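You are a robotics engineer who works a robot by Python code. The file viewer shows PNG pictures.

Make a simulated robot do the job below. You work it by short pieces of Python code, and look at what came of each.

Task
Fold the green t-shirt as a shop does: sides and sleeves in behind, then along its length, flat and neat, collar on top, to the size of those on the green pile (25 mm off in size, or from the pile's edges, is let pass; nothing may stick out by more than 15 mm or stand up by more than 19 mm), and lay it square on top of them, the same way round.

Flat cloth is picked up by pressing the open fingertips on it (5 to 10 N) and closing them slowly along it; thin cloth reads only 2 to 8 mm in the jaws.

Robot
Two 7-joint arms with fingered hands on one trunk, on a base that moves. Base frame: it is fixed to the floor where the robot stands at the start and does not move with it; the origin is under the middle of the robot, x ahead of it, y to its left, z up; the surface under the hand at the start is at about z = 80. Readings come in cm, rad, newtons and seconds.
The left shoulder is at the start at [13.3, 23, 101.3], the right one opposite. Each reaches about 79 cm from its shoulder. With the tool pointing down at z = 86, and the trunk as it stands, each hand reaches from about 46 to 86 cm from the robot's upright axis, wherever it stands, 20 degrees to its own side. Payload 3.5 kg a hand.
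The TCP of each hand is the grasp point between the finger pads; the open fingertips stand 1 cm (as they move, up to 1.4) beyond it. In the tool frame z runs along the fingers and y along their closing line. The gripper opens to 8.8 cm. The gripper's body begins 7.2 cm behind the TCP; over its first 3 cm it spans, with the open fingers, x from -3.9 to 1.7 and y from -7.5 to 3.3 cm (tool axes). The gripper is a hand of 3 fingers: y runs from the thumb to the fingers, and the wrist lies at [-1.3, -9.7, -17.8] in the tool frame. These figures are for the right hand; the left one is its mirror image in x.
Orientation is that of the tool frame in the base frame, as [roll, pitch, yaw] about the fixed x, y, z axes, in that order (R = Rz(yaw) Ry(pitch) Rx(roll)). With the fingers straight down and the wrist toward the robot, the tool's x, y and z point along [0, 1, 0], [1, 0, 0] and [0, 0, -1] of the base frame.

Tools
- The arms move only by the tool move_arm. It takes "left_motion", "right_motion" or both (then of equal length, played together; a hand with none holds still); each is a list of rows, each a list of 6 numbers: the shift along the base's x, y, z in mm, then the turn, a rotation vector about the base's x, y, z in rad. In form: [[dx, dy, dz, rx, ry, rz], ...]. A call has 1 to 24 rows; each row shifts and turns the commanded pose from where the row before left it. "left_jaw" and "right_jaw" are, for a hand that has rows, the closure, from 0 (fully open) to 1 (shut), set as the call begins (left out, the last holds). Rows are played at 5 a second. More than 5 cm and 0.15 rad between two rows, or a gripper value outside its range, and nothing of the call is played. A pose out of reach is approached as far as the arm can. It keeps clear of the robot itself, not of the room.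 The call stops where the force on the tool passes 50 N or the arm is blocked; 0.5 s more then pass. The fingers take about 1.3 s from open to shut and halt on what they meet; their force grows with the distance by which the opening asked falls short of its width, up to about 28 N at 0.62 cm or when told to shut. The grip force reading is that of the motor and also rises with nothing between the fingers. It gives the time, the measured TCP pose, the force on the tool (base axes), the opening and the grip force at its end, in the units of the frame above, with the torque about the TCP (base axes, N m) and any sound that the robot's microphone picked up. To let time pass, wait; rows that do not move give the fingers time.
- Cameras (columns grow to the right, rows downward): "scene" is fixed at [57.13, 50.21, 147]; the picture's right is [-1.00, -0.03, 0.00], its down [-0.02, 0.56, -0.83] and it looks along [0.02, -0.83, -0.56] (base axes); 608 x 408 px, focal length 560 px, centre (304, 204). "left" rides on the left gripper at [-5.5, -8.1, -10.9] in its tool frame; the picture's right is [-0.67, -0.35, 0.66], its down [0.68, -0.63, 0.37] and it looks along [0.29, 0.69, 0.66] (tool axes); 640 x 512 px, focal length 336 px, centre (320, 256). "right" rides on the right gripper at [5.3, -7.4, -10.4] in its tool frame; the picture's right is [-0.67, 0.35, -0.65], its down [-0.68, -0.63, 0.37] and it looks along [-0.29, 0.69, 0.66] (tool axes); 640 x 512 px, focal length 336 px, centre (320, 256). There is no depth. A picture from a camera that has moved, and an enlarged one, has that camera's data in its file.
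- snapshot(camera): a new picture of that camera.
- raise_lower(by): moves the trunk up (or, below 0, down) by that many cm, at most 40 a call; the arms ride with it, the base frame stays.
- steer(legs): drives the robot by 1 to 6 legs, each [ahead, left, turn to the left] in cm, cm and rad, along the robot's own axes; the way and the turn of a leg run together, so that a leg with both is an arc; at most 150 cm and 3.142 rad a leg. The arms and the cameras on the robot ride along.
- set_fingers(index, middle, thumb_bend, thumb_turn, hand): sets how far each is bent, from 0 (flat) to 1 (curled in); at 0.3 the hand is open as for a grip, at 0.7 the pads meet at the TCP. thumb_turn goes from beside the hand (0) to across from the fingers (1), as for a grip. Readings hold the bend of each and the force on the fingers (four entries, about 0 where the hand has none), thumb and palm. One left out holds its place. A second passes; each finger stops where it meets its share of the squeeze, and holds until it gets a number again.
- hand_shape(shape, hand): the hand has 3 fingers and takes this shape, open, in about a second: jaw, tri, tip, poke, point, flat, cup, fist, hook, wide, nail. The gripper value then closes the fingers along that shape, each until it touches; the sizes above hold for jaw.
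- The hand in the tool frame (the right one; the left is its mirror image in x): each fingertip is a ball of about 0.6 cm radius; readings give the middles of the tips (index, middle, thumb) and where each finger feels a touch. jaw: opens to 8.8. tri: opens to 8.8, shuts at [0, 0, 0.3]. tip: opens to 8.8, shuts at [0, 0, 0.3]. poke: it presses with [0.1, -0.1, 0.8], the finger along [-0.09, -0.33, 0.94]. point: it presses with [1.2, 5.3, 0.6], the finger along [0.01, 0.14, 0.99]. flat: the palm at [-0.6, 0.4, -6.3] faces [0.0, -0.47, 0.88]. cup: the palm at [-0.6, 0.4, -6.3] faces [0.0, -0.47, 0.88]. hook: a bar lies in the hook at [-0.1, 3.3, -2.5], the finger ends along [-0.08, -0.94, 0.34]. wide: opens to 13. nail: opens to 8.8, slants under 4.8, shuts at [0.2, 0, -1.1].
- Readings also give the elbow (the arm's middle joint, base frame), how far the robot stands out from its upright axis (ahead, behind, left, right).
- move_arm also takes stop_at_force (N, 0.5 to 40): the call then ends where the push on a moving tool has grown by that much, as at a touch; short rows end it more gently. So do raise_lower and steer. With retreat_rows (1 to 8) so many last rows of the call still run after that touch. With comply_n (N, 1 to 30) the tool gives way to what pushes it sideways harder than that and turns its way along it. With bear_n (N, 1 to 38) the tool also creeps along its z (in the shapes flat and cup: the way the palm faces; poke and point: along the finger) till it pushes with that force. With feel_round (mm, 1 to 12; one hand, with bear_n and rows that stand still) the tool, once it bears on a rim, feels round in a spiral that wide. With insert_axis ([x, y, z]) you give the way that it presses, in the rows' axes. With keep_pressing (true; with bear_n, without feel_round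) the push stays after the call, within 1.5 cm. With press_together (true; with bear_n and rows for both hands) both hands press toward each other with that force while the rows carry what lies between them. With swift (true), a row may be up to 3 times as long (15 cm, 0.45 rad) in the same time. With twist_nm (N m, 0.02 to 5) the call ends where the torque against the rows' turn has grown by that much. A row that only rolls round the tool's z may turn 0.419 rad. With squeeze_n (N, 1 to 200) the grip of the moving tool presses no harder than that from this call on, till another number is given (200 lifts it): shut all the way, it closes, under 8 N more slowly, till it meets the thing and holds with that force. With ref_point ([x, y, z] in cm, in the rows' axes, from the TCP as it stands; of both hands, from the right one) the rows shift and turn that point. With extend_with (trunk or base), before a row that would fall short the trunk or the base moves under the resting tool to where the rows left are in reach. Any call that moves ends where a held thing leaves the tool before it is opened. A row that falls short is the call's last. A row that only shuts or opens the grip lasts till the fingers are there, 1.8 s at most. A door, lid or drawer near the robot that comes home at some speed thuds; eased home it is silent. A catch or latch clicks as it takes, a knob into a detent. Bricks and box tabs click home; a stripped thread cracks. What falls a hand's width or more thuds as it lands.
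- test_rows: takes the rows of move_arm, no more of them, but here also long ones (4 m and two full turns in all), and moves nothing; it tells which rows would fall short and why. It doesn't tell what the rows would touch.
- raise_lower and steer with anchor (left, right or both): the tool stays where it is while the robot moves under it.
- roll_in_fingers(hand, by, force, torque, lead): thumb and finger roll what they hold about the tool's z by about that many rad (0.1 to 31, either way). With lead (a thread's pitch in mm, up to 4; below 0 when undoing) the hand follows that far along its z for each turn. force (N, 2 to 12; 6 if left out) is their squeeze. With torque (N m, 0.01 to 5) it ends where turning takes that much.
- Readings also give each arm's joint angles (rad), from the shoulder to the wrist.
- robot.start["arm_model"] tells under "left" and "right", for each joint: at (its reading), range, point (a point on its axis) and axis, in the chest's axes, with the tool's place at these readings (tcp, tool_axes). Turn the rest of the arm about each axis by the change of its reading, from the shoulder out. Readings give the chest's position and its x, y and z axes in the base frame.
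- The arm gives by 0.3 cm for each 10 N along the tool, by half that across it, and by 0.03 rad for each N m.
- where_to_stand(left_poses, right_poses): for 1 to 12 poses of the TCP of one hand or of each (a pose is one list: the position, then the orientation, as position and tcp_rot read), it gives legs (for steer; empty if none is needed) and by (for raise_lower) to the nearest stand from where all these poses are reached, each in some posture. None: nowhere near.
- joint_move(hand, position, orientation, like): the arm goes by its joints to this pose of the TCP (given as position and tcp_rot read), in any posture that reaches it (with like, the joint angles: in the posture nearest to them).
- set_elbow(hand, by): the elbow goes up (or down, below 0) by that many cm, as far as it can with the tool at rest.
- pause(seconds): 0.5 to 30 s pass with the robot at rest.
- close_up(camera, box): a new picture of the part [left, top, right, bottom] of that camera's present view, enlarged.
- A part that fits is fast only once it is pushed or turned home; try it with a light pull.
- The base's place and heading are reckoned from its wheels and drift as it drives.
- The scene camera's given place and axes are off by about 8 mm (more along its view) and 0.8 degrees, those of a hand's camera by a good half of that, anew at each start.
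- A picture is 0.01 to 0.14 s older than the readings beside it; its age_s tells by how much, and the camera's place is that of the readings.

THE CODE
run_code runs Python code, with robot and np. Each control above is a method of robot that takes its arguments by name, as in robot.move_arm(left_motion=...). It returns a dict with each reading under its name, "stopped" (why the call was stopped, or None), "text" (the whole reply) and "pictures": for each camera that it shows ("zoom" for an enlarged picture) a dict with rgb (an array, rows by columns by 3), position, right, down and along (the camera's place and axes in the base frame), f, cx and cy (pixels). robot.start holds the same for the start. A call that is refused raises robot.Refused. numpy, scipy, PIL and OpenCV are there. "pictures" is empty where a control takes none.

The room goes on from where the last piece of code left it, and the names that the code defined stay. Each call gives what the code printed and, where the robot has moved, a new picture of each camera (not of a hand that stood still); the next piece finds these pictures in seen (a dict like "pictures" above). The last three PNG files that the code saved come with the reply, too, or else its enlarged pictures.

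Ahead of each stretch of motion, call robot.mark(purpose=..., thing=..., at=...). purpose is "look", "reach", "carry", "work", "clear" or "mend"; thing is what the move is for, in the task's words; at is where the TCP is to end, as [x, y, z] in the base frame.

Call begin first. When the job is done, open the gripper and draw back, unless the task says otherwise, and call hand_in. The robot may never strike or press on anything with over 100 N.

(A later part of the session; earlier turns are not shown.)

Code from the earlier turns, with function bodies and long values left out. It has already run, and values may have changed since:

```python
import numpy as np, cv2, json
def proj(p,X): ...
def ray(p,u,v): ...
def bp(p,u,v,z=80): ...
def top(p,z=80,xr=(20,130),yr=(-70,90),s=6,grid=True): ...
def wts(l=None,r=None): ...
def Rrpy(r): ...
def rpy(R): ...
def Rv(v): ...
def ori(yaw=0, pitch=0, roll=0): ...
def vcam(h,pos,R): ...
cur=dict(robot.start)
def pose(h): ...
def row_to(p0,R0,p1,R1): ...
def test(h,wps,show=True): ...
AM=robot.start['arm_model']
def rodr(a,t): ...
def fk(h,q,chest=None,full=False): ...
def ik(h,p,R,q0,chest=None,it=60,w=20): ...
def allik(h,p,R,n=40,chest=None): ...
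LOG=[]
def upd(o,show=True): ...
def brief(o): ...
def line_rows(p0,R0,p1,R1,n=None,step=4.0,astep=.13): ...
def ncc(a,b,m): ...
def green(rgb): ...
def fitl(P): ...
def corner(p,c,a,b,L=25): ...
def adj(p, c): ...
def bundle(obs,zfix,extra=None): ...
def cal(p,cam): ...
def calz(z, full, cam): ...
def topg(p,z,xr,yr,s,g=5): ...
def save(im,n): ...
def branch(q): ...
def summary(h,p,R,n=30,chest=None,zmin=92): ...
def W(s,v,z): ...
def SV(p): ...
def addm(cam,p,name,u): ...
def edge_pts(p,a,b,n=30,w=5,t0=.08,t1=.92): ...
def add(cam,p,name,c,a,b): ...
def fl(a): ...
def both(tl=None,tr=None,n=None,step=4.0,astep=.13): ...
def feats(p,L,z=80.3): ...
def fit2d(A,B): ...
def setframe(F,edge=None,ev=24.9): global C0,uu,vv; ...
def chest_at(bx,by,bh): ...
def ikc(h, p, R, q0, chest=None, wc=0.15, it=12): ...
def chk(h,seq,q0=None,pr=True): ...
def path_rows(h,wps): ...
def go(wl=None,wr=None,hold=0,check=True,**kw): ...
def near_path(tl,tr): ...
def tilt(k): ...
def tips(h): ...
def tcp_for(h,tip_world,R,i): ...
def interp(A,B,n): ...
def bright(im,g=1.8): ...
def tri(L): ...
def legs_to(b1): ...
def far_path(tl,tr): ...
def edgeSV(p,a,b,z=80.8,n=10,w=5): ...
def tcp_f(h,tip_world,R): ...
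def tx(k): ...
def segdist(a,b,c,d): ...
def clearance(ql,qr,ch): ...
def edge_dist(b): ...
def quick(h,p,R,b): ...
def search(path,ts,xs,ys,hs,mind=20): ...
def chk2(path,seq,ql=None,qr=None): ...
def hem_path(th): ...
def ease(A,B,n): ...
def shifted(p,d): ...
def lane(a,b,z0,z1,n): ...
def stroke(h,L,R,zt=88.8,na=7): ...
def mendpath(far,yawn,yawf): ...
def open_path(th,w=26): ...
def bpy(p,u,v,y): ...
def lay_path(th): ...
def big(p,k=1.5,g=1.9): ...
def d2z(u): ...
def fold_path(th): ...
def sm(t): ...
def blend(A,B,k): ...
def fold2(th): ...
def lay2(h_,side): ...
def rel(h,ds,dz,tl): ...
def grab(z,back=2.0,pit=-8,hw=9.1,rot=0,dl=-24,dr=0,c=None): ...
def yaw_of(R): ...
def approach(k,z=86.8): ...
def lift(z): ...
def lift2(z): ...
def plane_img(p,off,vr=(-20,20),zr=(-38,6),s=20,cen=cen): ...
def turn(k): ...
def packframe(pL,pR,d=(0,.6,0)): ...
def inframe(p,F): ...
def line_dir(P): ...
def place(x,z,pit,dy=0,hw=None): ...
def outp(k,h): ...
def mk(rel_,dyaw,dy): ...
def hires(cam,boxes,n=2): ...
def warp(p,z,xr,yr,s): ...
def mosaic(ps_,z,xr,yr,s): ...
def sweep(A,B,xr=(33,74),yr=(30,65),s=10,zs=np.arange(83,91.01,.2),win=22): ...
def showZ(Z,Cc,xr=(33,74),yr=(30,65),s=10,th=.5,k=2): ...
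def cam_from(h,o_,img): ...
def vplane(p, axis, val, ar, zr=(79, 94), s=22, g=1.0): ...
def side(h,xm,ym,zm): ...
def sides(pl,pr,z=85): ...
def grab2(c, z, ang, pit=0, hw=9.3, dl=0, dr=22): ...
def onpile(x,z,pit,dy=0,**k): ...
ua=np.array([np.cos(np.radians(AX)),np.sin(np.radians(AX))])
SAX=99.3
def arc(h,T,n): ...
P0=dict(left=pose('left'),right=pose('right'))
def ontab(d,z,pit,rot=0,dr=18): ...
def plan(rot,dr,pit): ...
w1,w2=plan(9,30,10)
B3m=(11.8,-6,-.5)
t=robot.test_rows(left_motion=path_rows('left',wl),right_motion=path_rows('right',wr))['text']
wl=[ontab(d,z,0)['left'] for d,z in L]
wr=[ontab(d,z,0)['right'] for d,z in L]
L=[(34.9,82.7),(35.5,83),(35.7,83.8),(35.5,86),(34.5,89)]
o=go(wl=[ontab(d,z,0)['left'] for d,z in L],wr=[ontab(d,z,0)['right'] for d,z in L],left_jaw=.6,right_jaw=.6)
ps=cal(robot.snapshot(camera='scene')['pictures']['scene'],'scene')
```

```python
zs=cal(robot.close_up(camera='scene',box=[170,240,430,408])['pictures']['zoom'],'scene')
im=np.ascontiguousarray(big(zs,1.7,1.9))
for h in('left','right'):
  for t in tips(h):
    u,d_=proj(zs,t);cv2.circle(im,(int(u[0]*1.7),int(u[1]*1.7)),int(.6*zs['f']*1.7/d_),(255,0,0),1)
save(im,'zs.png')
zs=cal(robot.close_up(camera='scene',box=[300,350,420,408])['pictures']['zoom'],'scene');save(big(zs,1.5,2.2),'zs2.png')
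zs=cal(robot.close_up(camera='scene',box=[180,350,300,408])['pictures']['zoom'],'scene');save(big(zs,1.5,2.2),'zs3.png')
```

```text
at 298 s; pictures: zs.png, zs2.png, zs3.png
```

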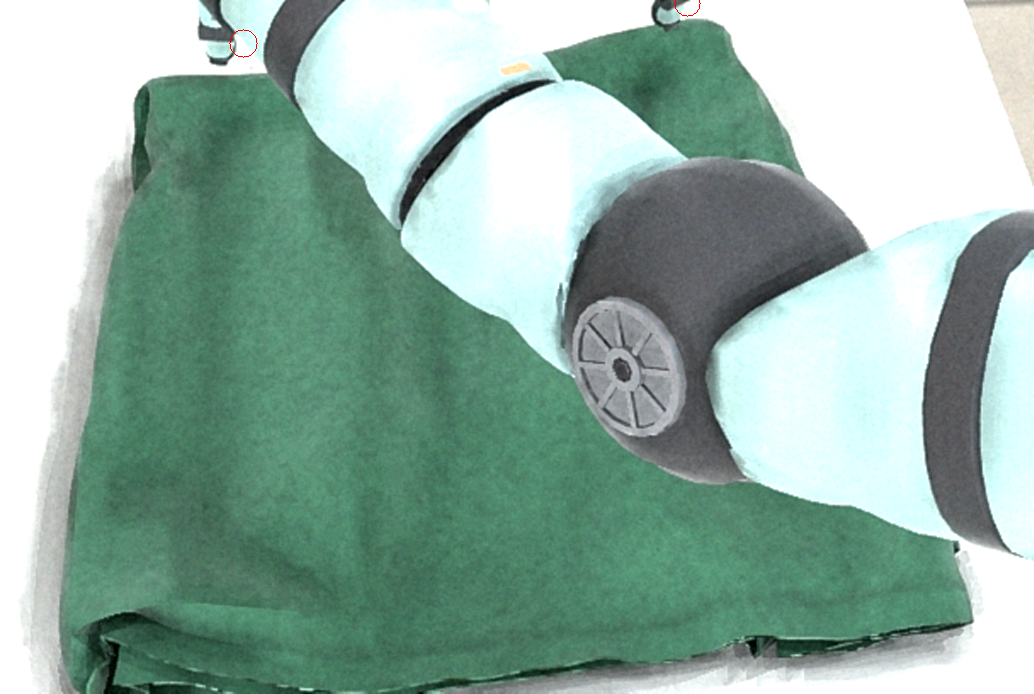

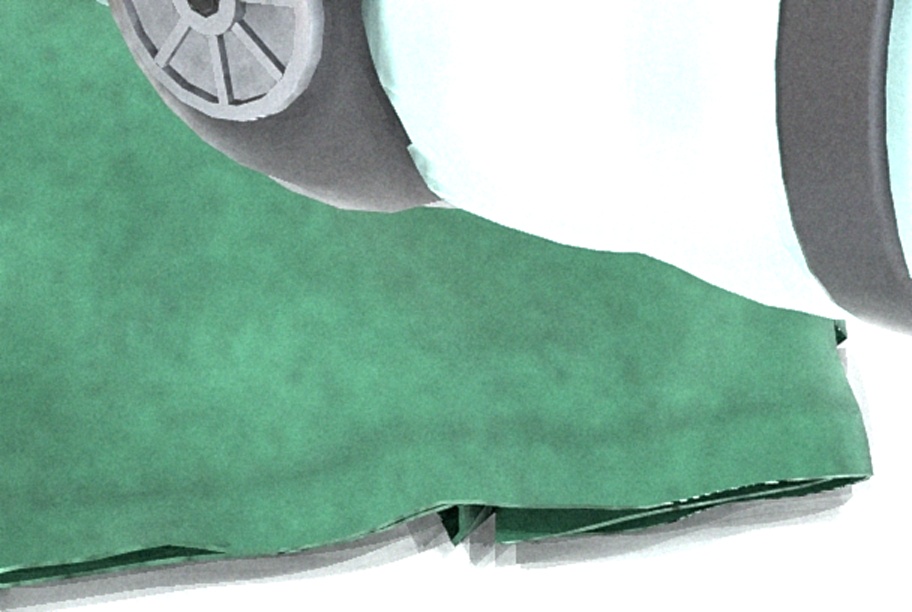

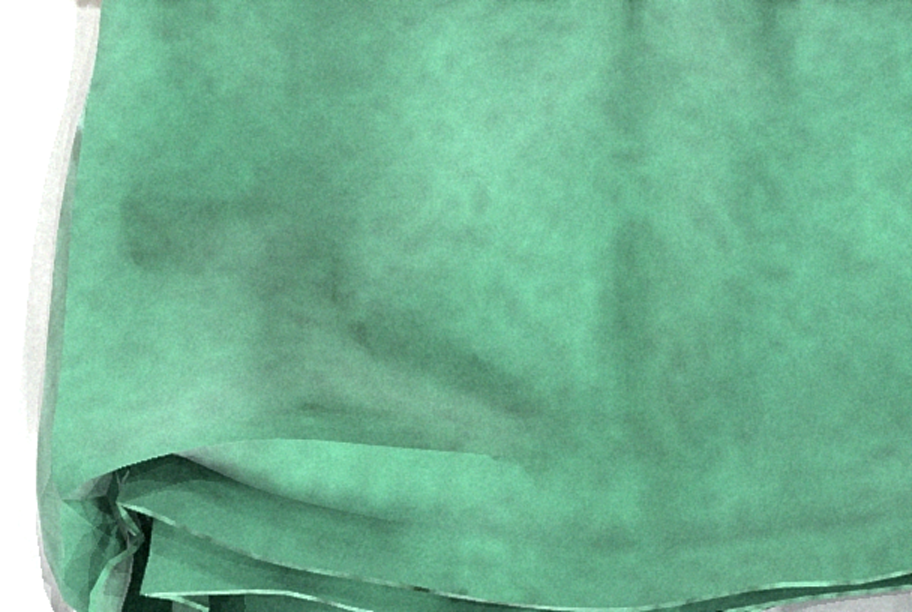

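```python
import inspect
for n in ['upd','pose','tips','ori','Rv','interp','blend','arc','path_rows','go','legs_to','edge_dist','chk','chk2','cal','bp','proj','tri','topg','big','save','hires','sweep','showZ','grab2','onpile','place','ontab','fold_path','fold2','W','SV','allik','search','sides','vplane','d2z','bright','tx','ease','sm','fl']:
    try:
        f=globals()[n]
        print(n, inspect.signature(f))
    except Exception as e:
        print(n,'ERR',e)
s=robot.snapshot(camera='scene')
print(s.keys())
from PIL import Image
im=Image.fromarray(s['pictures']['scene']['rgb']).resize((1216,816),Image.LANCZOS); im.save('sc.png')
```

```text
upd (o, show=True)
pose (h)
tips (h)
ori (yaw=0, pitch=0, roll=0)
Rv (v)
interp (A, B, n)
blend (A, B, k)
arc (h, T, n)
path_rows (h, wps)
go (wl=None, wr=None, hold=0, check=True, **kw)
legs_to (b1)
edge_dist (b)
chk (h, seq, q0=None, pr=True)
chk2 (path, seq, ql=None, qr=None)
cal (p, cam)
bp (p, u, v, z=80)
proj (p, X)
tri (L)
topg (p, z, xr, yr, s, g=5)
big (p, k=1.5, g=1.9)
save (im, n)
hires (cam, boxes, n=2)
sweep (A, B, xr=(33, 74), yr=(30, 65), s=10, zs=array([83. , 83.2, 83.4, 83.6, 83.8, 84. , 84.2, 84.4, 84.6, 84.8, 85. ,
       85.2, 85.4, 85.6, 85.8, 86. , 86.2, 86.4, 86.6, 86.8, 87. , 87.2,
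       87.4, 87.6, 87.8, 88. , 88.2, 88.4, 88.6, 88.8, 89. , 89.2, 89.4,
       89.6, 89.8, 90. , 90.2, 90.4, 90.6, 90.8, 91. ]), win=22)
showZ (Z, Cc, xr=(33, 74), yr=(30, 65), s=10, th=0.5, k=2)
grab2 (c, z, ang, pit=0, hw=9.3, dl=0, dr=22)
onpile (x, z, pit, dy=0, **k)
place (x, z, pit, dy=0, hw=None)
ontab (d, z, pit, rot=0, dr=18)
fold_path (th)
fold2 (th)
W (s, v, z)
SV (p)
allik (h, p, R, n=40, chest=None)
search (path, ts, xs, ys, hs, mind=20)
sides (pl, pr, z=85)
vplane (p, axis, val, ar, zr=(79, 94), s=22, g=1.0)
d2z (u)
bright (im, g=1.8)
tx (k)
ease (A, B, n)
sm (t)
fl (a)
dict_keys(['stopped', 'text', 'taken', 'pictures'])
at 298 s; pictures: sc.png
```

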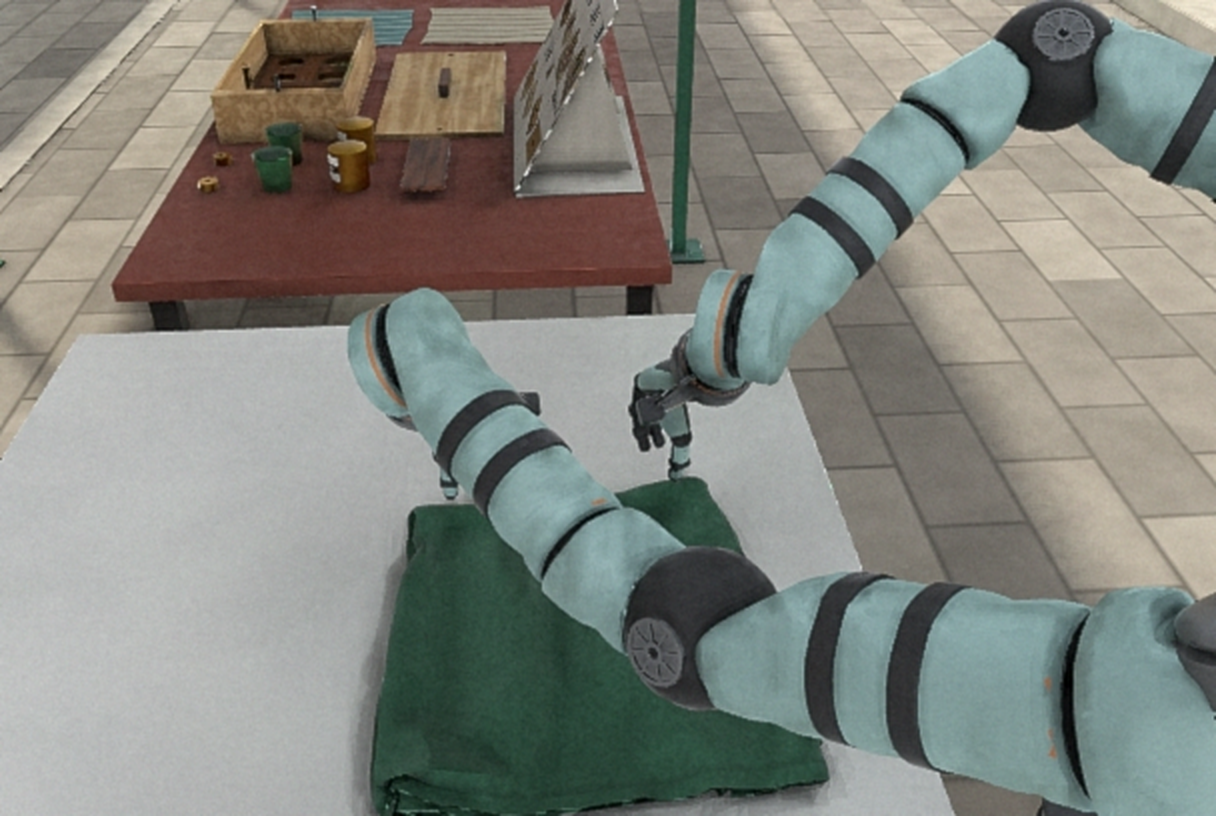

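```python
z1=robot.close_up(camera='scene',box=[170,300,310,408])
z2=robot.close_up(camera='scene',box=[290,300,430,408])
```

```text
at 298 s; pictures: 558_zoom.png, 559_zoom.png
```

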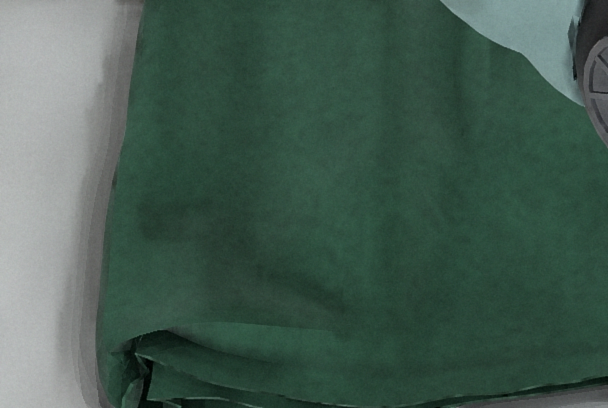

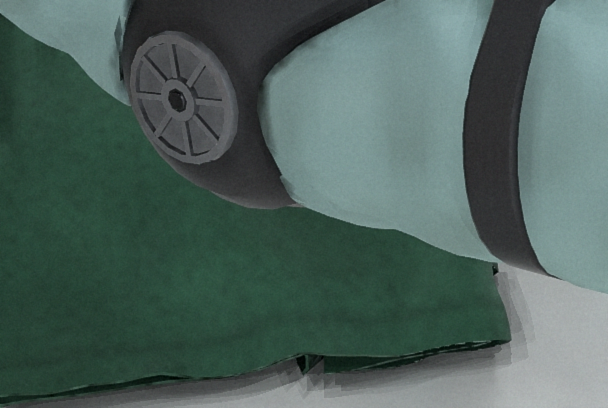

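```python
ps=cal(robot.snapshot(camera='scene')['pictures']['scene'],'scene')
save(bright(topg(ps,82,(35,90),(-45,12),16)),'top.png')
pl=cal(robot.snapshot(camera='left')['pictures']['left'],'left');pr=cal(robot.snapshot(camera='right')['pictures']['right'],'right')
save(big(pl),'l.png');save(big(pr),'r.png')
print(cur.keys())
print(pose('left'),pose('right'))
```

```text
dict_keys(['stopped', 'text', 'time_s', 'left_position', 'left_tcp_rot', 'left_force', 'left_moment', 'left_finger_gap', 'left_grip_force', 'left_shape', 'left_bend', 'left_finger forces', 'left_fingertips', 'left_joint angles', 'left_elbow', 'right_position', 'right_tcp_rot', 'right_force', 'right_moment', 'right_finger_gap', 'right_grip_force', 'right_shape', 'right_bend', 'right_finger forces', 'right_fingertips', 'right_joint angles', 'right_elbow', 'trunk travel left (down, up)', 'robot x, y, heading', 'stands out', 'chest position', 'chest axes', 'pictures', 'arm_model', "left joints allow a turn about the tool's z of", "right joints allow a turn about the tool's z of", 'left_mean force', 'right_mean force', 'right_touch', 'cut short', 'right hand out of reach, approached as far as the arm can', 'left_still pressing with', 'right_still pressing with', 'left_touch'])
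(array([ 72.41, -25.06,  88.95]), array([[ 9.86582114e-01,  1.63265817e-01,  6.65057482e-05],
       [ 1.63265831e-01, -9.86582033e-01, -4.01880672e-04],
       [ 0.00000000e+00,  4.07346399e-04, -9.99999917e-01]])) (array([ 54.36, -28.09,  88.9 ]), array([[ 8.87916707e-01,  4.60003680e-01,  7.32627132e-04],
       [ 4.60004263e-01, -8.87915580e-01, -1.41414313e-03],
       [ 5.42101086e-20,  1.59265292e-03, -9.99998732e-01]]))
at 298 s; pictures: top.png, l.png, r.png
```

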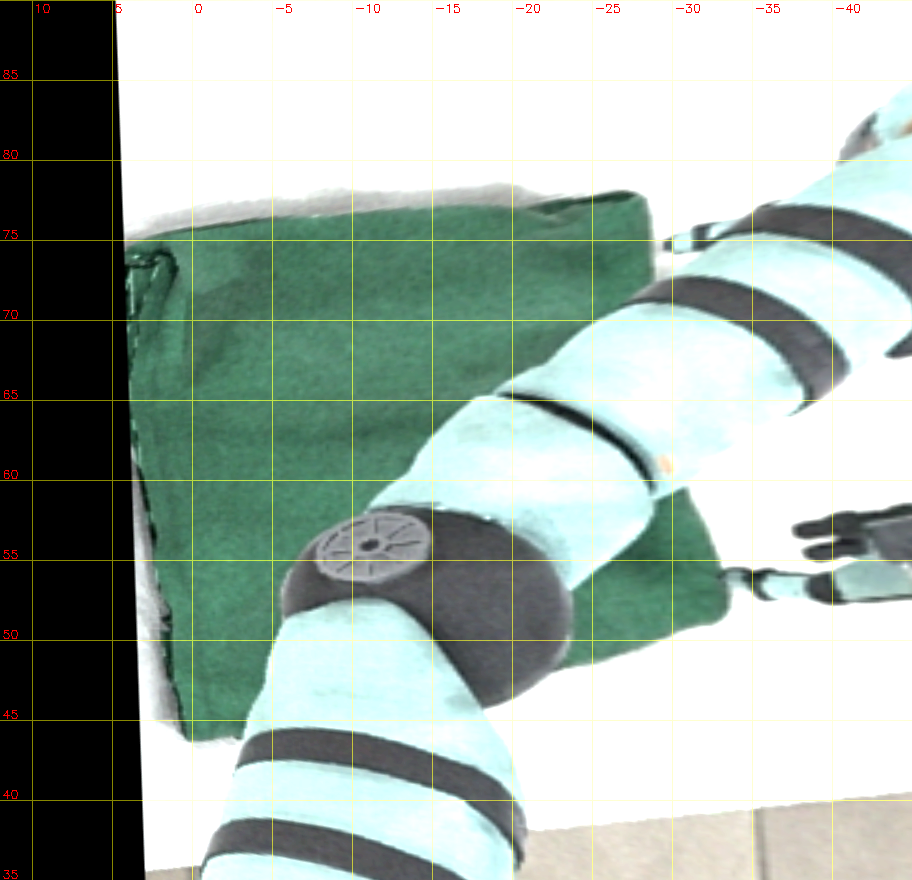

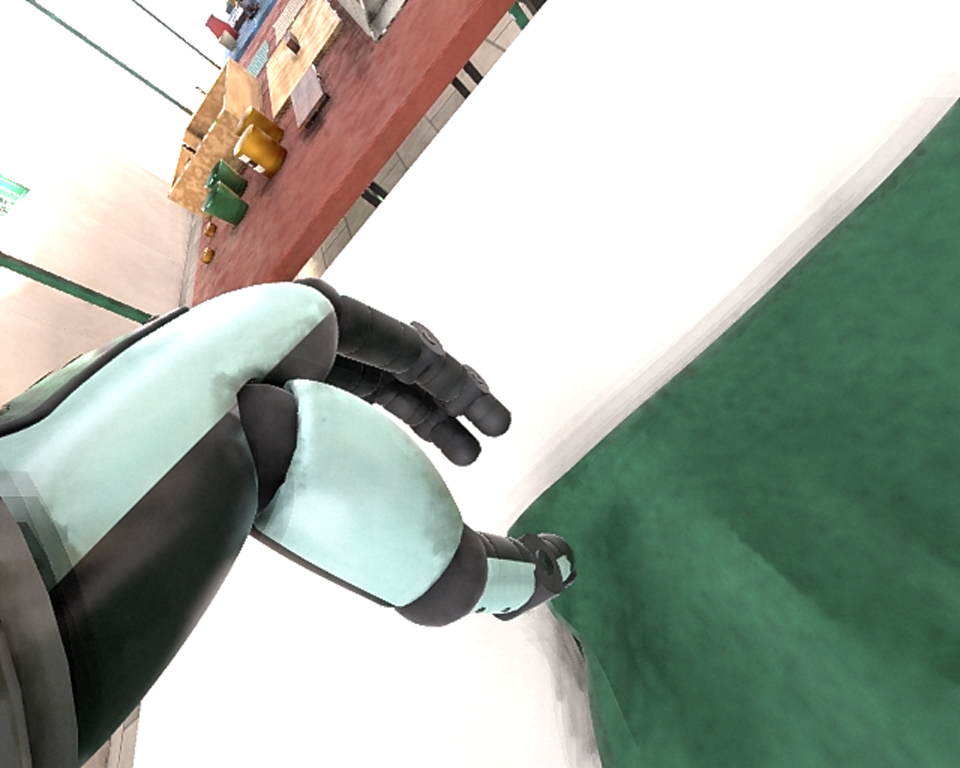

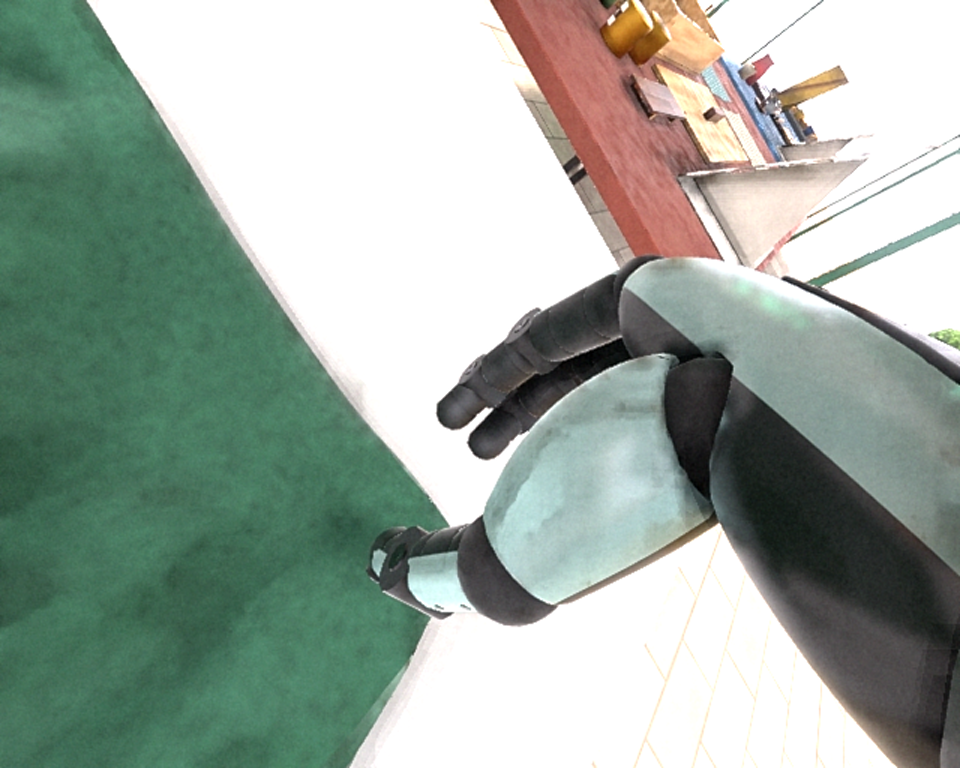

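```python
print(cur['robot x, y, heading'],cur['chest position'],cur['stands out'])
print(AM['left']['range'],AM['right']['range'])
# earlier hem scoop poses from the log
for i,o in enumerate(LOG):
    if 'left_position' in o and 'time_s' in o:
        if 150<o['time_s']<230:
            print(i,round(o['time_s'],1),np.round(o['robot x, y, heading'],2) if 'robot x, y, heading' in o else '',np.round(o['left_position'],1),np.round(np.degrees(o['left_tcp_rot'])),o['left_finger_gap'],'|',np.round(o['right_position'],1),np.round(np.degrees(o['right_tcp_rot'])),o['right_finger_gap'])
```

```text
[8.96, 6.66, -0.638] [10.63, 5.42, 113.13] [75.0, 26.0, 31.0, 30.0]
[[-1.15192, 2.96706], [-0.40143, 2.56563], [-2.56563, 2.56563], [0.03491, 2.51327], [-2.86234, 2.86234], [-2.86234, 2.86234], [-3.00197, 3.00197]] [[-1.15192, 2.96706], [-0.40143, 2.56563], [-2.56563, 2.56563], [0.03491, 2.51327], [-2.86234, 2.86234], [-2.86234, 2.86234], [-3.00197, 3.00197]]
55 150.3 [10.05 -4.38 -0.08] [71.4 19.  82.8] [164.   0.   4.] 0.0 | [45.6 16.8 82.7] [-164.    0. -176.] 0.0
56 153.7 [10.05 -4.38 -0.08] [67.9 19.9 99.1] [-180.   -0.   40.] 4.48 | [45. 10. 99.] [-180.   -0.  152.] 4.45
57 156.7 [10.06 -4.38 -0.08] [61.  21.1 89.9] [180.   0. -22.] 4.48 | [42.  6. 97.] [180.  -0. 140.] 4.45
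58 158.1 [10.06 -4.38 -0.08] [51.8 15.  85.6] [172.   0. -45.] 4.22 | [42.1  6.  97. ] [180.  -0. 140.] 4.45
59 159.1 [10.06 -4.38 -0.08] [52.  16.2 82. ] [172.   0. -45.] 4.22 | [42.  6. 97.] [180.  -0. 140.] 4.45
60 161.8 [10.05 -4.38 -0.08] [50.8 15.  81.6] [172.   0. -45.] 0.0 | [42.  6. 97.] [180.  -0. 140.] 4.45
61 163.4 [10.05 -4.38 -0.08] [49.5 19.  90. ] [176.   0. -45.] 0.0 | [42.  6. 97.] [180.  -0. 140.] 4.45
62 165.3 [10.06 -4.38 -0.08] [56.  20.4 82. ] [172.   0. -45.] 0.0 | [42.  6. 97.] [180.  -0. 140.] 4.45
63 166.6 [10.05 -4.38 -0.08] [56.6 21.  84.2] [172.   0. -45.] 2.75 | [42.  6. 97.] [180.  -0. 140.] 4.45
64 169.8 [10.06 -4.38 -0.08] [65.5 17.6 87.4] [172.   0.  55.] 4.18 | [42.  6. 97.] [180.  -0. 140.] 4.45
65 170.7 [10.06 -4.38 -0.08] [65.7 17.  85. ] [172.   0.  72.] 4.18 | [42.  6. 97.] [180.  -0. 140.] 4.45
66 171.7 [10.06 -4.38 -0.08] [65.8 16.5 81.8] [172.  -0.  76.] 4.18 | [42.  6. 97.] [180.  -0. 140.] 4.45
67 174.6 [10.06 -4.38 -0.08] [67.3 16.  81.6] [172.  -0.  76.] 0.0 | [42.  6. 97.] [180.  -0. 140.] 4.45
68 176.5 [10.05 -4.38 -0.08] [70.  19.3 89.6] [172.   0.  65.] 0.0 | [42.  6. 97.] [180.  -0. 140.] 4.45
69 179.0 [11.16 -1.73  0.43] [52.1 47.6 89.5] [172.   0.  94.] 0.0 | [34.  22.5 97. ] [180.  -0. 169.] 4.45
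70 182.7 [11.16 -1.74  0.43] [48.8 19.1 86.5] [176.   0.  52.] 5.09 | [70.1 20.2 86.5] [-176.    0.  132.] 4.92
71 184.7 [11.16 -1.74  0.43] [48.8 19.3 81.5] [176.  -0.  52.] 5.09 | [71.2 21.8 81.6] [-176.    0.  132.] 4.92
72 185.9 [11.17 -1.74  0.43] [48.9 19.2 81.2] [176.  -0.  52.] 5.19 | [71.2 21.8 81.3] [-176.    0.  132.] 4.98
73 189.2 [11.16 -1.74  0.43] [50.6 17.8 81.3] [176.   0.  52.] 0.0 | [69.6 20.4 81.4] [-177.    0.  132.] 0.0
74 191.8 [11.16 -1.74  0.43] [50.8  9.5 96.2] [180.   0.  16.] 0.0 | [70.2 11.5 96.1] [180.  -0. 169.] 0.0
75 194.9 [11.16 -1.74  0.43] [ 51.3 -10.7 108.2] [-177.   -0.    2.] 0.0 | [ 71.   -9.9 108.2] [ 177.    0. -178.] 0.0
76 202.7 [ 15.05 -34.37   0.5 ] [ 50.7  -9.6 108.2] [-177.   -0.    3.] 0.0 | [ 70.4  -8.6 108.2] [ 177.    0. -177.] 0.0
77 206.4 [ 15.05 -34.36   0.5 ] [ 51.9 -35.3  92.4] [-161.    0.    3.] 0.0 | [ 73.  -35.4  92.3] [ 161.    0. -177.] 0.0
78 209.3 [ 15.05 -34.36   0.5 ] [ 52.  -39.8  83. ] [-152.    0.    3.] 0.0 | [ 73.1 -40.4  83. ] [ 152.    0. -177.] 0.0
79 212.0 [ 15.05 -34.36   0.5 ] [ 52.1 -45.   88.5] [-175.    0.    3.] 2.96 | [ 73.4 -45.5  88.5] [ 175.   -0. -177.] 2.91
80 213.7 [ 15.38 -43.     0.75] [ 54.1 -44.1  88.5] [-175.    0.   17.] 2.96 | [ 74.8 -39.3  88.5] [ 175.   -0. -163.] 2.91
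81 218.5 [ 15.38 -42.99   0.75] [ 52.4 -13.   86.7] [-169.    4.  159.] 4.16 | [ 70.5 -12.7  86.7] [-168.   -0. -179.] 4.12
82 219.7 [ 15.38 -42.99   0.75] [ 52.4 -13.2  81.8] [-169.    4.  159.] 4.16 | [ 70.4 -12.8  81.8] [-168.   -0. -179.] 4.14
83 220.9 [ 15.38 -42.99   0.75] [ 52.4 -13.2  81.5] [-169.    4.  159.] 4.22 | [ 70.4 -12.8  81.6] [-168.   -0. -179.] 4.26
84 224.2 [ 15.38 -42.99   0.75] [ 52.  -14.5  81.3] [-169.    5.  160.] 0.0 | [ 70.3 -14.1  81.4] [-168.   -0. -179.] 0.51
85 227.5 [ 15.38 -42.99   0.75] [ 51.9 -17.5  99.7] [177.  -1. 160.] 0.0 | [ 70.6 -17.2  99.8] [ 177.    0. -179.] 0.0
at 298 s; pictures: none, as the robot has not moved
```

```python
ua=np.array([np.cos(np.radians(SAX)),np.sin(np.radians(SAX))]);va=np.array([ua[1],-ua[0]])  # ua toward collar (+y), va toward far side (+x)
Nc=np.array([42.9,-0.1]);Fc=np.array([73.7,3.1])
def op(th,shift=0):
    k=np.radians(th);d=31*(1-np.cos(k));z=81.5+26*np.sin(k)
    t=min(1,th/50)
    yr_=125+(99-125)*t;yl_=-121+(-81+121)*t
    tl=28*max(0,(th-90)/90)-20*max(0,(th-140)/40)*0
    T=Rv(np.r_[va,0]*np.radians(tl))
    return dict(right=(np.r_[Nc+va*1.2-ua*(1.2+d),z],T@ori(yr_)),left=(np.r_[Fc-va*1.2-ua*(1.2+d),z],T@ori(yl_)))
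print(op(180))
for b0 in [(12.5,-12,-.3),(10,-8,-.3),(9,-10,-.15),(11,-14,0)]:
    b1=tuple(np.r_[np.array(b0[:2])-ua*31,b0[2]])
    print(b0,round(edge_dist(b0),1),round(edge_dist(b1),1))
    # best start postures
    ch=chest_at(*b0)
    sol={h:allik(h,*op(0)[h],n=25,chest=ch) for h in('left','right')}
    for h in sol: print(h,[(round(m,2),q.round(1).tolist()) for m,q,e in sol[h][:2]])
    if sol['left'] and sol['right']:
        chk2(op,[(0,b0),(30,b0),(60,b0),(120,b1),(150,b1),(180,b1)],sol['left'][0][1],sol['right'][0][1])
```

```text
{'right': (array([ 54.29758835, -62.27535669,  81.5       ]), array([[-0.9875893 , -0.13751861, -0.0758684 ],
       [-0.15703929,  0.87217609,  0.4633007 ],
       [ 0.00245814,  0.46946513, -0.88294759]])), 'left': (array([ 82.72913463, -59.46320586,  81.5       ]), array([[ 0.9875893 ,  0.13751861, -0.0758684 ],
       [ 0.15703929, -0.87217609,  0.4633007 ],
       [-0.00245814, -0.46946513, -0.88294759]]))}
(12.5, -12, -0.3) 23.8 21.9
left [(np.float64(1.01), [1.3, 1.1, -1.5, 1.0, -1.1, 1.5, 0.9]), (np.float64(0.55), [0.9, 0.8, -0.4, 1.0, -2.3, 2.1, 0.8])]
right [(np.float64(0.42), [1.8, 0.0, -1.7, 1.3, -1.1, 0.9, 1.7]), (np.float64(0.4), [1.4, 0.0, -1.4, 1.3, -1.8, 1.3, 1.8])]
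0 [ 12.5 -12.   -0.3] L err 0.0 m 1.01 [ 1.3  1.1 -1.5  1.  -1.2  1.5  0.9] ez 110 | R err 0.0 m 0.42 [ 1.7  0.  -1.7  1.3 -1.2  0.9  1.7] ez 110 | clear 27
30 [ 12.5 -12.   -0.3] L err 0.0 m 1.13 [ 1.5  1.3 -1.4  1.4 -1.2  1.3  1.6] ez 116 | R err 0.0 m 0.75 [ 2.   0.3 -1.6  1.7 -1.2  0.8  2.2] ez 120 | clear 28
60 [ 12.5 -12.   -0.3] L err 0.0 m 0.79 [ 1.7  1.1 -1.4  1.3 -1.4  1.2  2.2] ez 120 | R err 0.0 m 0.60 [ 2.   0.8 -1.5  1.9 -1.1  1.   2.2] ez 125 | clear 28
120 [ 17.51 -42.59  -0.3 ] L err 0.0 m 0.80 [ 1.8  1.  -1.4  1.2 -1.5  1.4  2.2] ez 121 | R err 0.0 m 0.58 [ 1.9  0.8 -1.4  1.9 -1.   0.9  2.1] ez 122 | clear 28
150 [ 17.51 -42.59  -0.3 ] L err 0.0 m 0.42 [ 1.8  0.4 -1.5  0.5 -1.6  1.5  2. ] ez 115 | R err 0.0 m 0.66 [ 1.5  1.  -1.3  1.8 -1.   1.1  1.5] ez 113 | clear 28
180 [ 17.51 -42.59  -0.3 ] L err 5.8 m 0.21 [ 1.7  0.1 -1.9  0.2 -1.3  1.2  2.1] ez 108 | R err 0.0 m 1.01 [ 1.1  0.9 -1.3  1.5 -0.9  1.2  1. ] ez 103 | clear 26
(10, -8, -0.3) 25.9 24.0
left [(np.float64(0.77), [1.4, 0.9, -1.5, 0.8, -1.2, 1.6, 0.8]), (np.float64(0.71), [1.0, 0.6, -0.3, 0.8, 2.1, -2.2, -1.0])]
right [(np.float64(0.44), [2.0, 0.0, -2.0, 1.3, -0.5, 0.8, 1.3]), (np.float64(0.35), [1.1, -0.0, -1.0, 1.3, -2.4, 1.8, 1.4])]
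0 [10.  -8.  -0.3] L err 0.0 m 0.77 [ 1.4  0.9 -1.5  0.8 -1.2  1.6  0.8] ez 108 | R err 0.0 m 0.47 [ 1.9  0.1 -1.9  1.3 -0.7  0.8  1.4] ez 115 | clear 27
30 [10.  -8.  -0.3] L err 0.0 m 1.17 [ 1.5  1.1 -1.4  1.2 -1.2  1.3  1.6] ez 115 | R err 0.0 m 0.76 [ 2.1  0.4 -1.8  1.7 -0.7  0.7  1.8] ez 125 | clear 28
60 [10.  -8.  -0.3] L err 0.0 m 0.86 [ 1.8  0.9 -1.4  1.1 -1.4  1.3  2.1] ez 119 | R err 0.0 m 0.67 [ 2.2  0.8 -1.7  1.8 -0.8  1.   1.9] ez 129 | clear 28
120 [ 15.01 -38.59  -0.3 ] L err 0.0 m 0.91 [ 1.8  0.8 -1.5  0.9 -1.5  1.4  2.1] ez 120 | R err 0.0 m 0.66 [ 2.   0.9 -1.6  1.9 -0.8  1.   1.8] ez 125 | clear 28
150 [ 15.01 -38.59  -0.3 ] L err 3.0 m 0.03 [ 1.8  0.  -1.8  0.1 -1.2  1.6  1.7] ez 112 | R err 0.0 m 0.81 [ 1.6  1.1 -1.5  1.7 -0.8  1.2  1.3] ez 115 | clear 21
180 [ 15.01 -38.59  -0.3 ] L err 10.7 m 0.03 [ 1.6 -0.2 -2.   0.1 -1.   1.5  1.8] ez 104 | R err 0.0 m 1.11 [ 1.2  0.9 -1.5  1.3 -0.8  1.4  0.8] ez 105 | clear 9
(9, -10, -0.15) 27.1 25.2
left []
right [(np.float64(0.64), [1.7, 0.2, -1.7, 1.4, -1.2, 0.9, 1.7]), (np.float64(0.64), [1.7, 0.2, -1.7, 1.4, -1.2, 0.9, 1.7])]
(11, -14, 0) 25.5 23.6
left []
right [(np.float64(0.72), [1.6, 0.3, -1.7, 1.6, -1.3, 0.8, 2.0]), (np.float64(0.72), [1.5, 0.3, -1.5, 1.6, -1.6, 1.0, 2.0])]
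at 298 s; pictures: none, as the robot has not moved
```

```python
for b0,sh,h1 in [((12.5,-12,-.3),38,-.3),((12,-10,-.35),38,-.4),((12,-8,-.42),38,-.42),((12.5,-12,-.35),34,-.45)]:
    b1=(b0[0]+.103*sh,b0[1]-sh,h1)
    print(b0,b1,round(edge_dist(b0),1),round(edge_dist(b1),1))
    ch=chest_at(*b0)
    sol={h:allik(h,*op(0)[h],n=25,chest=ch) for h in('left','right')}
    if sol['left'] and sol['right']:
        chk2(op,[(0,b0),(30,b0),(60,b0),(120,b1),(150,b1),(180,b1)],sol['left'][0][1],sol['right'][0][1])
```

```text
(12.5, -12, -0.3) (16.414, -50, -0.3) 23.8 23.8
0 [ 12.5 -12.   -0.3] L err 0.0 m 0.99 [ 1.   0.9 -0.7  1.  -1.9  1.8  0.9] ez 102 | R err 0.0 m 0.42 [ 1.5  0.  -1.5  1.3 -1.6  1.2  1.8] ez 105 | clear 26
30 [ 12.5 -12.   -0.3] L err 0.0 m 1.05 [ 1.1  1.1 -0.6  1.4 -1.8  1.7  1.7] ez 107 | R err 0.0 m 0.71 [ 1.7  0.3 -1.3  1.7 -1.6  1.1  2.3] ez 113 | clear 28
60 [ 12.5 -12.   -0.3] L err 0.0 m 0.82 [ 1.4  0.9 -0.8  1.3 -1.9  1.6  2.2] ez 112 | R err 0.0 m 0.60 [ 1.8  0.7 -1.2  1.9 -1.5  1.3  2.3] ez 118 | clear 28
120 [ 16.41 -50.    -0.3 ] L err 0.0 m 0.97 [ 1.5  1.1 -0.9  1.3 -1.9  1.7  2. ] ez 115 | R err 0.0 m 0.67 [ 1.7  0.5 -1.2  1.8 -1.4  1.1  2.3] ez 116 | clear 28
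150 [ 16.41 -50.    -0.3 ] L err 0.0 m 0.78 [ 1.6  0.6 -1.2  0.8 -1.9  1.6  2. ] ez 113 | R err 0.0 m 0.70 [ 1.4  0.8 -1.2  1.8 -1.3  1.1  1.8] ez 108 | clear 28
180 [ 16.41 -50.    -0.3 ] L err 2.2 m 0.03 [ 1.6  0.1 -1.8  0.1 -1.4  1.4  1.8] ez 106 | R err 0.0 m 1.00 [ 1.1  0.7 -1.2  1.5 -1.1  1.2  1.3] ez 99 | clear 25
(12, -10, -0.35) (15.914, -48, -0.4) 24.1 24.1
0 [ 12.   -10.    -0.35] L err 0.0 m 1.04 [ 1.2  1.1 -1.3  1.1 -1.3  1.5  1. ] ez 108 | R err 0.0 m 0.41 [ 1.5  0.  -1.4  1.3  2.2 -1.2 -0.8] ez 104 | clear 27
30 [ 12.   -10.    -0.35] L err 0.0 m 1.10 [ 1.3  1.3 -1.2  1.4 -1.3  1.3  1.7] ez 114 | R err 0.0 m 0.67 [ 1.6  0.3 -1.3  1.7  2.2 -1.2 -0.3] ez 111 | clear 28
60 [ 12.   -10.    -0.35] L err 0.0 m 0.74 [ 1.6  1.1 -1.2  1.3 -1.5  1.3  2.3] ez 118 | R err 0.0 m 0.47 [ 1.6  0.6 -1.   1.9  2.4 -1.5 -0.1] ez 115 | clear 28
120 [ 15.91 -48.    -0.4 ] L err 0.0 m 0.88 [ 1.6  1.3 -1.3  1.3 -1.6  1.5  2.1] ez 120 | R err 0.0 m 0.58 [ 1.6  0.4 -1.   1.7  2.3 -1.4 -0.1] ez 111 | clear 28
150 [ 15.91 -48.    -0.4 ] L err 0.0 m 0.84 [ 1.7  0.8 -1.4  0.9 -1.7  1.5  2.2] ez 115 | R err 0.0 m 0.50 [ 1.2  0.5 -0.8  1.7  2.4 -1.5 -0.5] ez 100 | clear 28
180 [ 15.91 -48.    -0.4 ] L err 1.3 m 0.18 [ 1.6  0.3 -1.6  0.2 -1.6  1.4  1.9] ez 107 | R err 0.0 m 0.49 [ 0.9  0.4 -0.7  1.3  2.4 -1.7 -0.9] ez 92 | clear 28
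(12, -8, -0.42) (15.914, -46, -0.42) 23.9 23.9
0 [12.   -8.   -0.42] L err 0.0 m 1.13 [ 0.9  1.1 -0.8  1.2 -1.7  1.7  1. ] ez 103 | R err 0.0 m 0.40 [ 1.6 -0.  -1.5  1.3 -1.4  1.2  1.6] ez 107 | clear 27
30 [12.   -8.   -0.42] L err 0.0 m 1.04 [ 1.   1.2 -0.6  1.5 -1.7  1.5  1.8] ez 108 | R err 0.0 m 0.71 [ 1.8  0.3 -1.4  1.7 -1.4  1.1  2.1] ez 115 | clear 28
60 [12.   -8.   -0.42] L err 0.0 m 0.70 [ 1.4  1.  -0.8  1.4 -1.9  1.5  2.3] ez 113 | R err 0.0 m 0.71 [ 1.8  0.7 -1.3  1.8 -1.3  1.3  2. ] ez 121 | clear 28
120 [ 15.91 -46.    -0.42] L err 0.0 m 0.86 [ 1.4  1.2 -0.9  1.3 -1.8  1.7  2.1] ez 116 | R err 0.0 m 0.82 [ 1.8  0.5 -1.2  1.7 -1.2  1.1  2.1] ez 118 | clear 28
150 [ 15.91 -46.    -0.42] L err 0.0 m 0.86 [ 1.6  0.7 -1.2  0.9 -1.9  1.6  2.1] ez 113 | R err 0.0 m 0.87 [ 1.5  0.7 -1.3  1.6 -1.1  1.2  1.6] ez 110 | clear 28
180 [ 15.91 -46.    -0.42] L err 1.8 m 0.30 [ 1.6  0.3 -2.   0.3 -1.1  1.3  2. ] ez 109 | R err 0.0 m 1.01 [ 1.2  0.6 -1.3  1.3 -1.1  1.3  1.1] ez 101 | clear 27
(12.5, -12, -0.35) (16.002, -46, -0.45) 23.8 23.8
0 [ 12.5  -12.    -0.35] L err 0.0 m 1.08 [ 1.1  1.1 -1.2  1.1 -1.4  1.6  0.9] ez 108 | R err 0.0 m 0.35 [ 1.5 -0.  -1.4  1.3  2.2 -1.3 -0.7] ez 104 | clear 27
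30 [ 12.5  -12.    -0.35] L err 0.0 m 1.07 [ 1.3  1.3 -1.1  1.4 -1.4  1.4  1.7] ez 113 | R err 0.0 m 0.63 [ 1.7  0.2 -1.2  1.7  2.2 -1.2 -0.3] ez 111 | clear 28
60 [ 12.5  -12.    -0.35] L err 0.0 m 0.74 [ 1.6  1.1 -1.1  1.4 -1.6  1.3  2.3] ez 117 | R err 0.0 m 0.51 [ 1.7  0.6 -1.   1.9  2.4 -1.4 -0.1] ez 115 | clear 28
120 [ 16.   -46.    -0.45] L err 0.0 m 0.82 [ 1.6  1.3 -1.2  1.4 -1.6  1.5  2.2] ez 119 | R err 0.0 m 0.54 [ 1.6  0.3 -0.9  1.7  2.3 -1.5 -0.2] ez 110 | clear 28
150 [ 16.   -46.    -0.45] L err 0.0 m 0.79 [ 1.6  0.8 -1.3  1.  -1.8  1.5  2.2] ez 115 | R err 0.0 m 0.46 [ 1.2  0.5 -0.8  1.6  2.4 -1.6 -0.5] ez 100 | clear 28
180 [ 16.   -46.    -0.45] L err 1.1 m 0.16 [ 1.6  0.3 -1.6  0.2 -1.6  1.4  1.9] ez 107 | R err 0.0 m 0.46 [ 0.9  0.3 -0.7  1.2  2.4 -1.8 -0.9] ez 92 | clear 28
at 298 s; pictures: none, as the robot has not moved
```

```python
b0=(12,-9,-.38)
def ride(P,b1):
    b=cur['robot x, y, heading'];Rz=Rv([0,0,b1[2]-b[2]])
    return (Rz@(P[0]-np.array([b[0],b[1],0]))+np.array([b1[0],b1[1],0]),Rz@P[1])
def yawof(R): return np.degrees(np.arctan2(R[1,1],R[0,1]))
def turnpath(P0,p1,y1,n,zup=3,pit1=0):
    y0=yawof(P0[1]);out=[]
    for k in np.arange(1,n+1)/n:
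        s=sm(k);p=P0[0]+(np.array(p1)-P0[0])*s;p[2]+=zup*np.sin(np.pi*k)
        out.append((p,ori(y0+(y1-y0)*k,pit1*k)))
    return out
L0=ride(pose('left'),b0);R0=ride(pose('right'),b0);print(L0[0],yawof(L0[1]),R0[0],yawof(R0[1]))
wl=turnpath(L0,(74,3,91),-121,22);wr=turnpath(R0,(44,-1,90),125,22)
chk2(None,[(dict(left=wl[i],right=wr[i]),b0) for i in range(1,22,2)])
```

```text
[ 81.44321604 -23.48104439  88.95      ] -65.82118104547926 [ 64.76372741 -31.0161661   88.9       ] -47.83030627837142
 [12.   -9.   -0.38] L err 0.0 m 0.71 [ 1.2  0.3 -0.1  0.8  1.2 -1.6 -0.2] ez 102 | R err 0.0 m 0.76 [ 1.9  0.5 -1.8  1.6  1.5 -1.4  2.2] ez 119 | clear 19
 [12.   -9.   -0.38] L err 0.0 m 0.78 [ 1.2  0.4 -0.1  0.9  1.4 -1.7 -0.2] ez 101 | R err 0.0 m 0.80 [ 1.8  0.6 -1.6  1.7  1.4 -1.4  2. ] ez 116 | clear 20
 [12.   -9.   -0.38] L err 0.0 m 0.86 [ 1.2  0.5 -0.1  1.   1.6 -1.8 -0.2] ez 101 | R err 0.0 m 0.70 [ 1.7  0.6 -1.5  1.8  1.3 -1.4  1.7] ez 114 | clear 21
 [12.   -9.   -0.38] L err 0.0 m 0.94 [ 1.1  0.5 -0.2  1.   1.7 -1.8 -0.2] ez 101 | R err 0.0 m 0.64 [ 1.6  0.6 -1.4  1.9  1.3 -1.3  1.5] ez 112 | clear 22
 [12.   -9.   -0.38] L err 0.0 m 0.96 [ 1.1  0.6 -0.2  1.1  1.9 -1.9 -0.3] ez 101 | R err 0.0 m 0.61 [ 1.6  0.6 -1.3  1.9  1.4 -1.2  1.2] ez 111 | clear 23
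 [12.   -9.   -0.38] L err 0.0 m 0.85 [ 1.1  0.7 -0.3  1.1  2.  -1.9 -0.3] ez 102 | R err 0.0 m 0.61 [ 1.5  0.5 -1.3  1.9  1.4 -1.2  0.9] ez 110 | clear 25
 [12.   -9.   -0.38] L err 0.0 m 0.72 [ 1.   0.8 -0.3  1.2  2.1 -2.  -0.4] ez 102 | R err 0.0 m 0.64 [ 1.5  0.5 -1.3  1.9  1.6 -1.1  0.6] ez 109 | clear 26
 [12.   -9.   -0.38] L err 0.0 m 0.60 [ 1.   0.9 -0.3  1.2  2.3 -2.  -0.5] ez 103 | R err 0.0 m 0.71 [ 1.5  0.4 -1.2  1.8  1.7 -1.1  0.3] ez 108 | clear 27
 [12.   -9.   -0.38] L err 0.0 m 0.50 [ 1.   0.9 -0.3  1.2  2.4 -2.1 -0.5] ez 103 | R err 0.0 m 0.67 [ 1.5  0.3 -1.2  1.7  1.9 -1.2 -0. ] ez 107 | clear 28
 [12.   -9.   -0.38] L err 0.0 m 0.42 [ 1.   1.  -0.4  1.2  2.4 -2.1 -0.6] ez 103 | R err 0.0 m 0.56 [ 1.5  0.2 -1.2  1.6  2.1 -1.3 -0.3] ez 106 | clear 28
 [12.   -9.   -0.38] L err 0.0 m 0.36 [ 1.   1.  -0.4  1.1  2.5 -2.2 -0.7] ez 103 | R err 0.0 m 0.44 [ 1.5  0.  -1.2  1.4  2.2 -1.5 -0.5] ez 106 | clear 27
at 298 s; pictures: none, as the robot has not moved
```

```python
robot.mark(purpose='mend',thing='green t-shirt hem corners, to open the length fold',at=[58,1,90])
upd(robot.steer(legs=[legs_to(b0)]))
wl=turnpath(pose('left'),(74.5,4,91),-121,22);wr=turnpath(pose('right'),(43.5,0,89),125,22)
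o=go(wl,wr,left_jaw=.5,right_jaw=.5);print(o['text'][:300])
ps=cal(robot.snapshot(camera='scene')['pictures']['scene'],'scene')
pl=cal(robot.snapshot(camera='left')['pictures']['left'],'left');pr=cal(robot.snapshot(camera='right')['pictures']['right'],'right')
save(big(pl),'l.png');save(big(pr),'r.png');save(bright(topg(ps,82,(35,90),(-45,12),16)),'top.png')
```

```text
Traceback (most recent call last):
  File "code177", line 3, in <module>
    upd(robot.steer(legs=[legs_to(b0)]))
        ~~~~~~~~~~~^^^^^^^^^^^^^^^^^^^^
Refused: a leg must be a list of 3 entries
at 298 s; pictures: none, as the robot has not moved
```

```python
upd(robot.steer(legs=legs_to(b0)))
wl=turnpath(pose('left'),(74.5,4,91),-121,22);wr=turnpath(pose('right'),(43.5,0,89),125,22)
o=go(wl,wr,left_jaw=.5,right_jaw=.5);print(o['text'][:300])
ps=cal(robot.snapshot(camera='scene')['pictures']['scene'],'scene')
pl=cal(robot.snapshot(camera='left')['pictures']['left'],'left');pr=cal(robot.snapshot(camera='right')['pictures']['right'],'right')
save(big(pl),'l.png');save(big(pr),'r.png');save(bright(topg(ps,82,(35,90),(-45,12),16)),'top.png')
```

```text
t 299.5 stopped None base [11.44, -9.37, -0.393]
  left [81.03, -24.48, 89.0] [3.142, 0.0, 0.41] F [-1.5, -2.4, 0.7] gap 3.65 grip 0.1 q [1.234, 0.248, 0.002, 0.82, 1.094, -1.566, -0.124]
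  right [64.24, -31.82, 88.91] [3.14, 0.0, 0.724] F [-0.3, -0.1, 0.5] gap 3.51 grip 0.1 q [2.044, 0.382, -2.009, 1.447, 1.721, -1.346, 2.433]
t 305.1 stopped None base [11.44, -9.35, -0.393]
  left [74.56, 4.07, 90.91] [3.14, -0.003, -0.539] F [-0.7, -3.2, -0.2] gap 4.28 grip 0.1 q [0.909, 0.874, -0.117, 1.119, 2.489, -2.484, -0.524]
  right [43.58, -0.01, 88.92] [3.142, 0.0, -2.529] F [1.4, 0.5, -1.4] gap 4.24 grip 0.1 q [1.737, 0.044, -1.438, 1.415, 2.407, -1.203, -0.73]
time_s: 305.1
left_position: [74.56, 4.07, 90.91]
left_tcp_rot: [3.14, -0.003, -0.539]
left_force: [-0.7, -3.2, -0.2]
left_moment: [0.44, -0.22, 0.11]
left_finger_gap: 4.28
left_grip_force: 0.1
left_shape: jaw
left_bend: [0.5, 0.5, 0.52, 1.0]
left_finger forces: [0.0, 0.1, 0.0, 0.0, 0.1, 0.0]
left_f
at 305 s; pictures: scene, right, left, l.png, r.png, top.png
```

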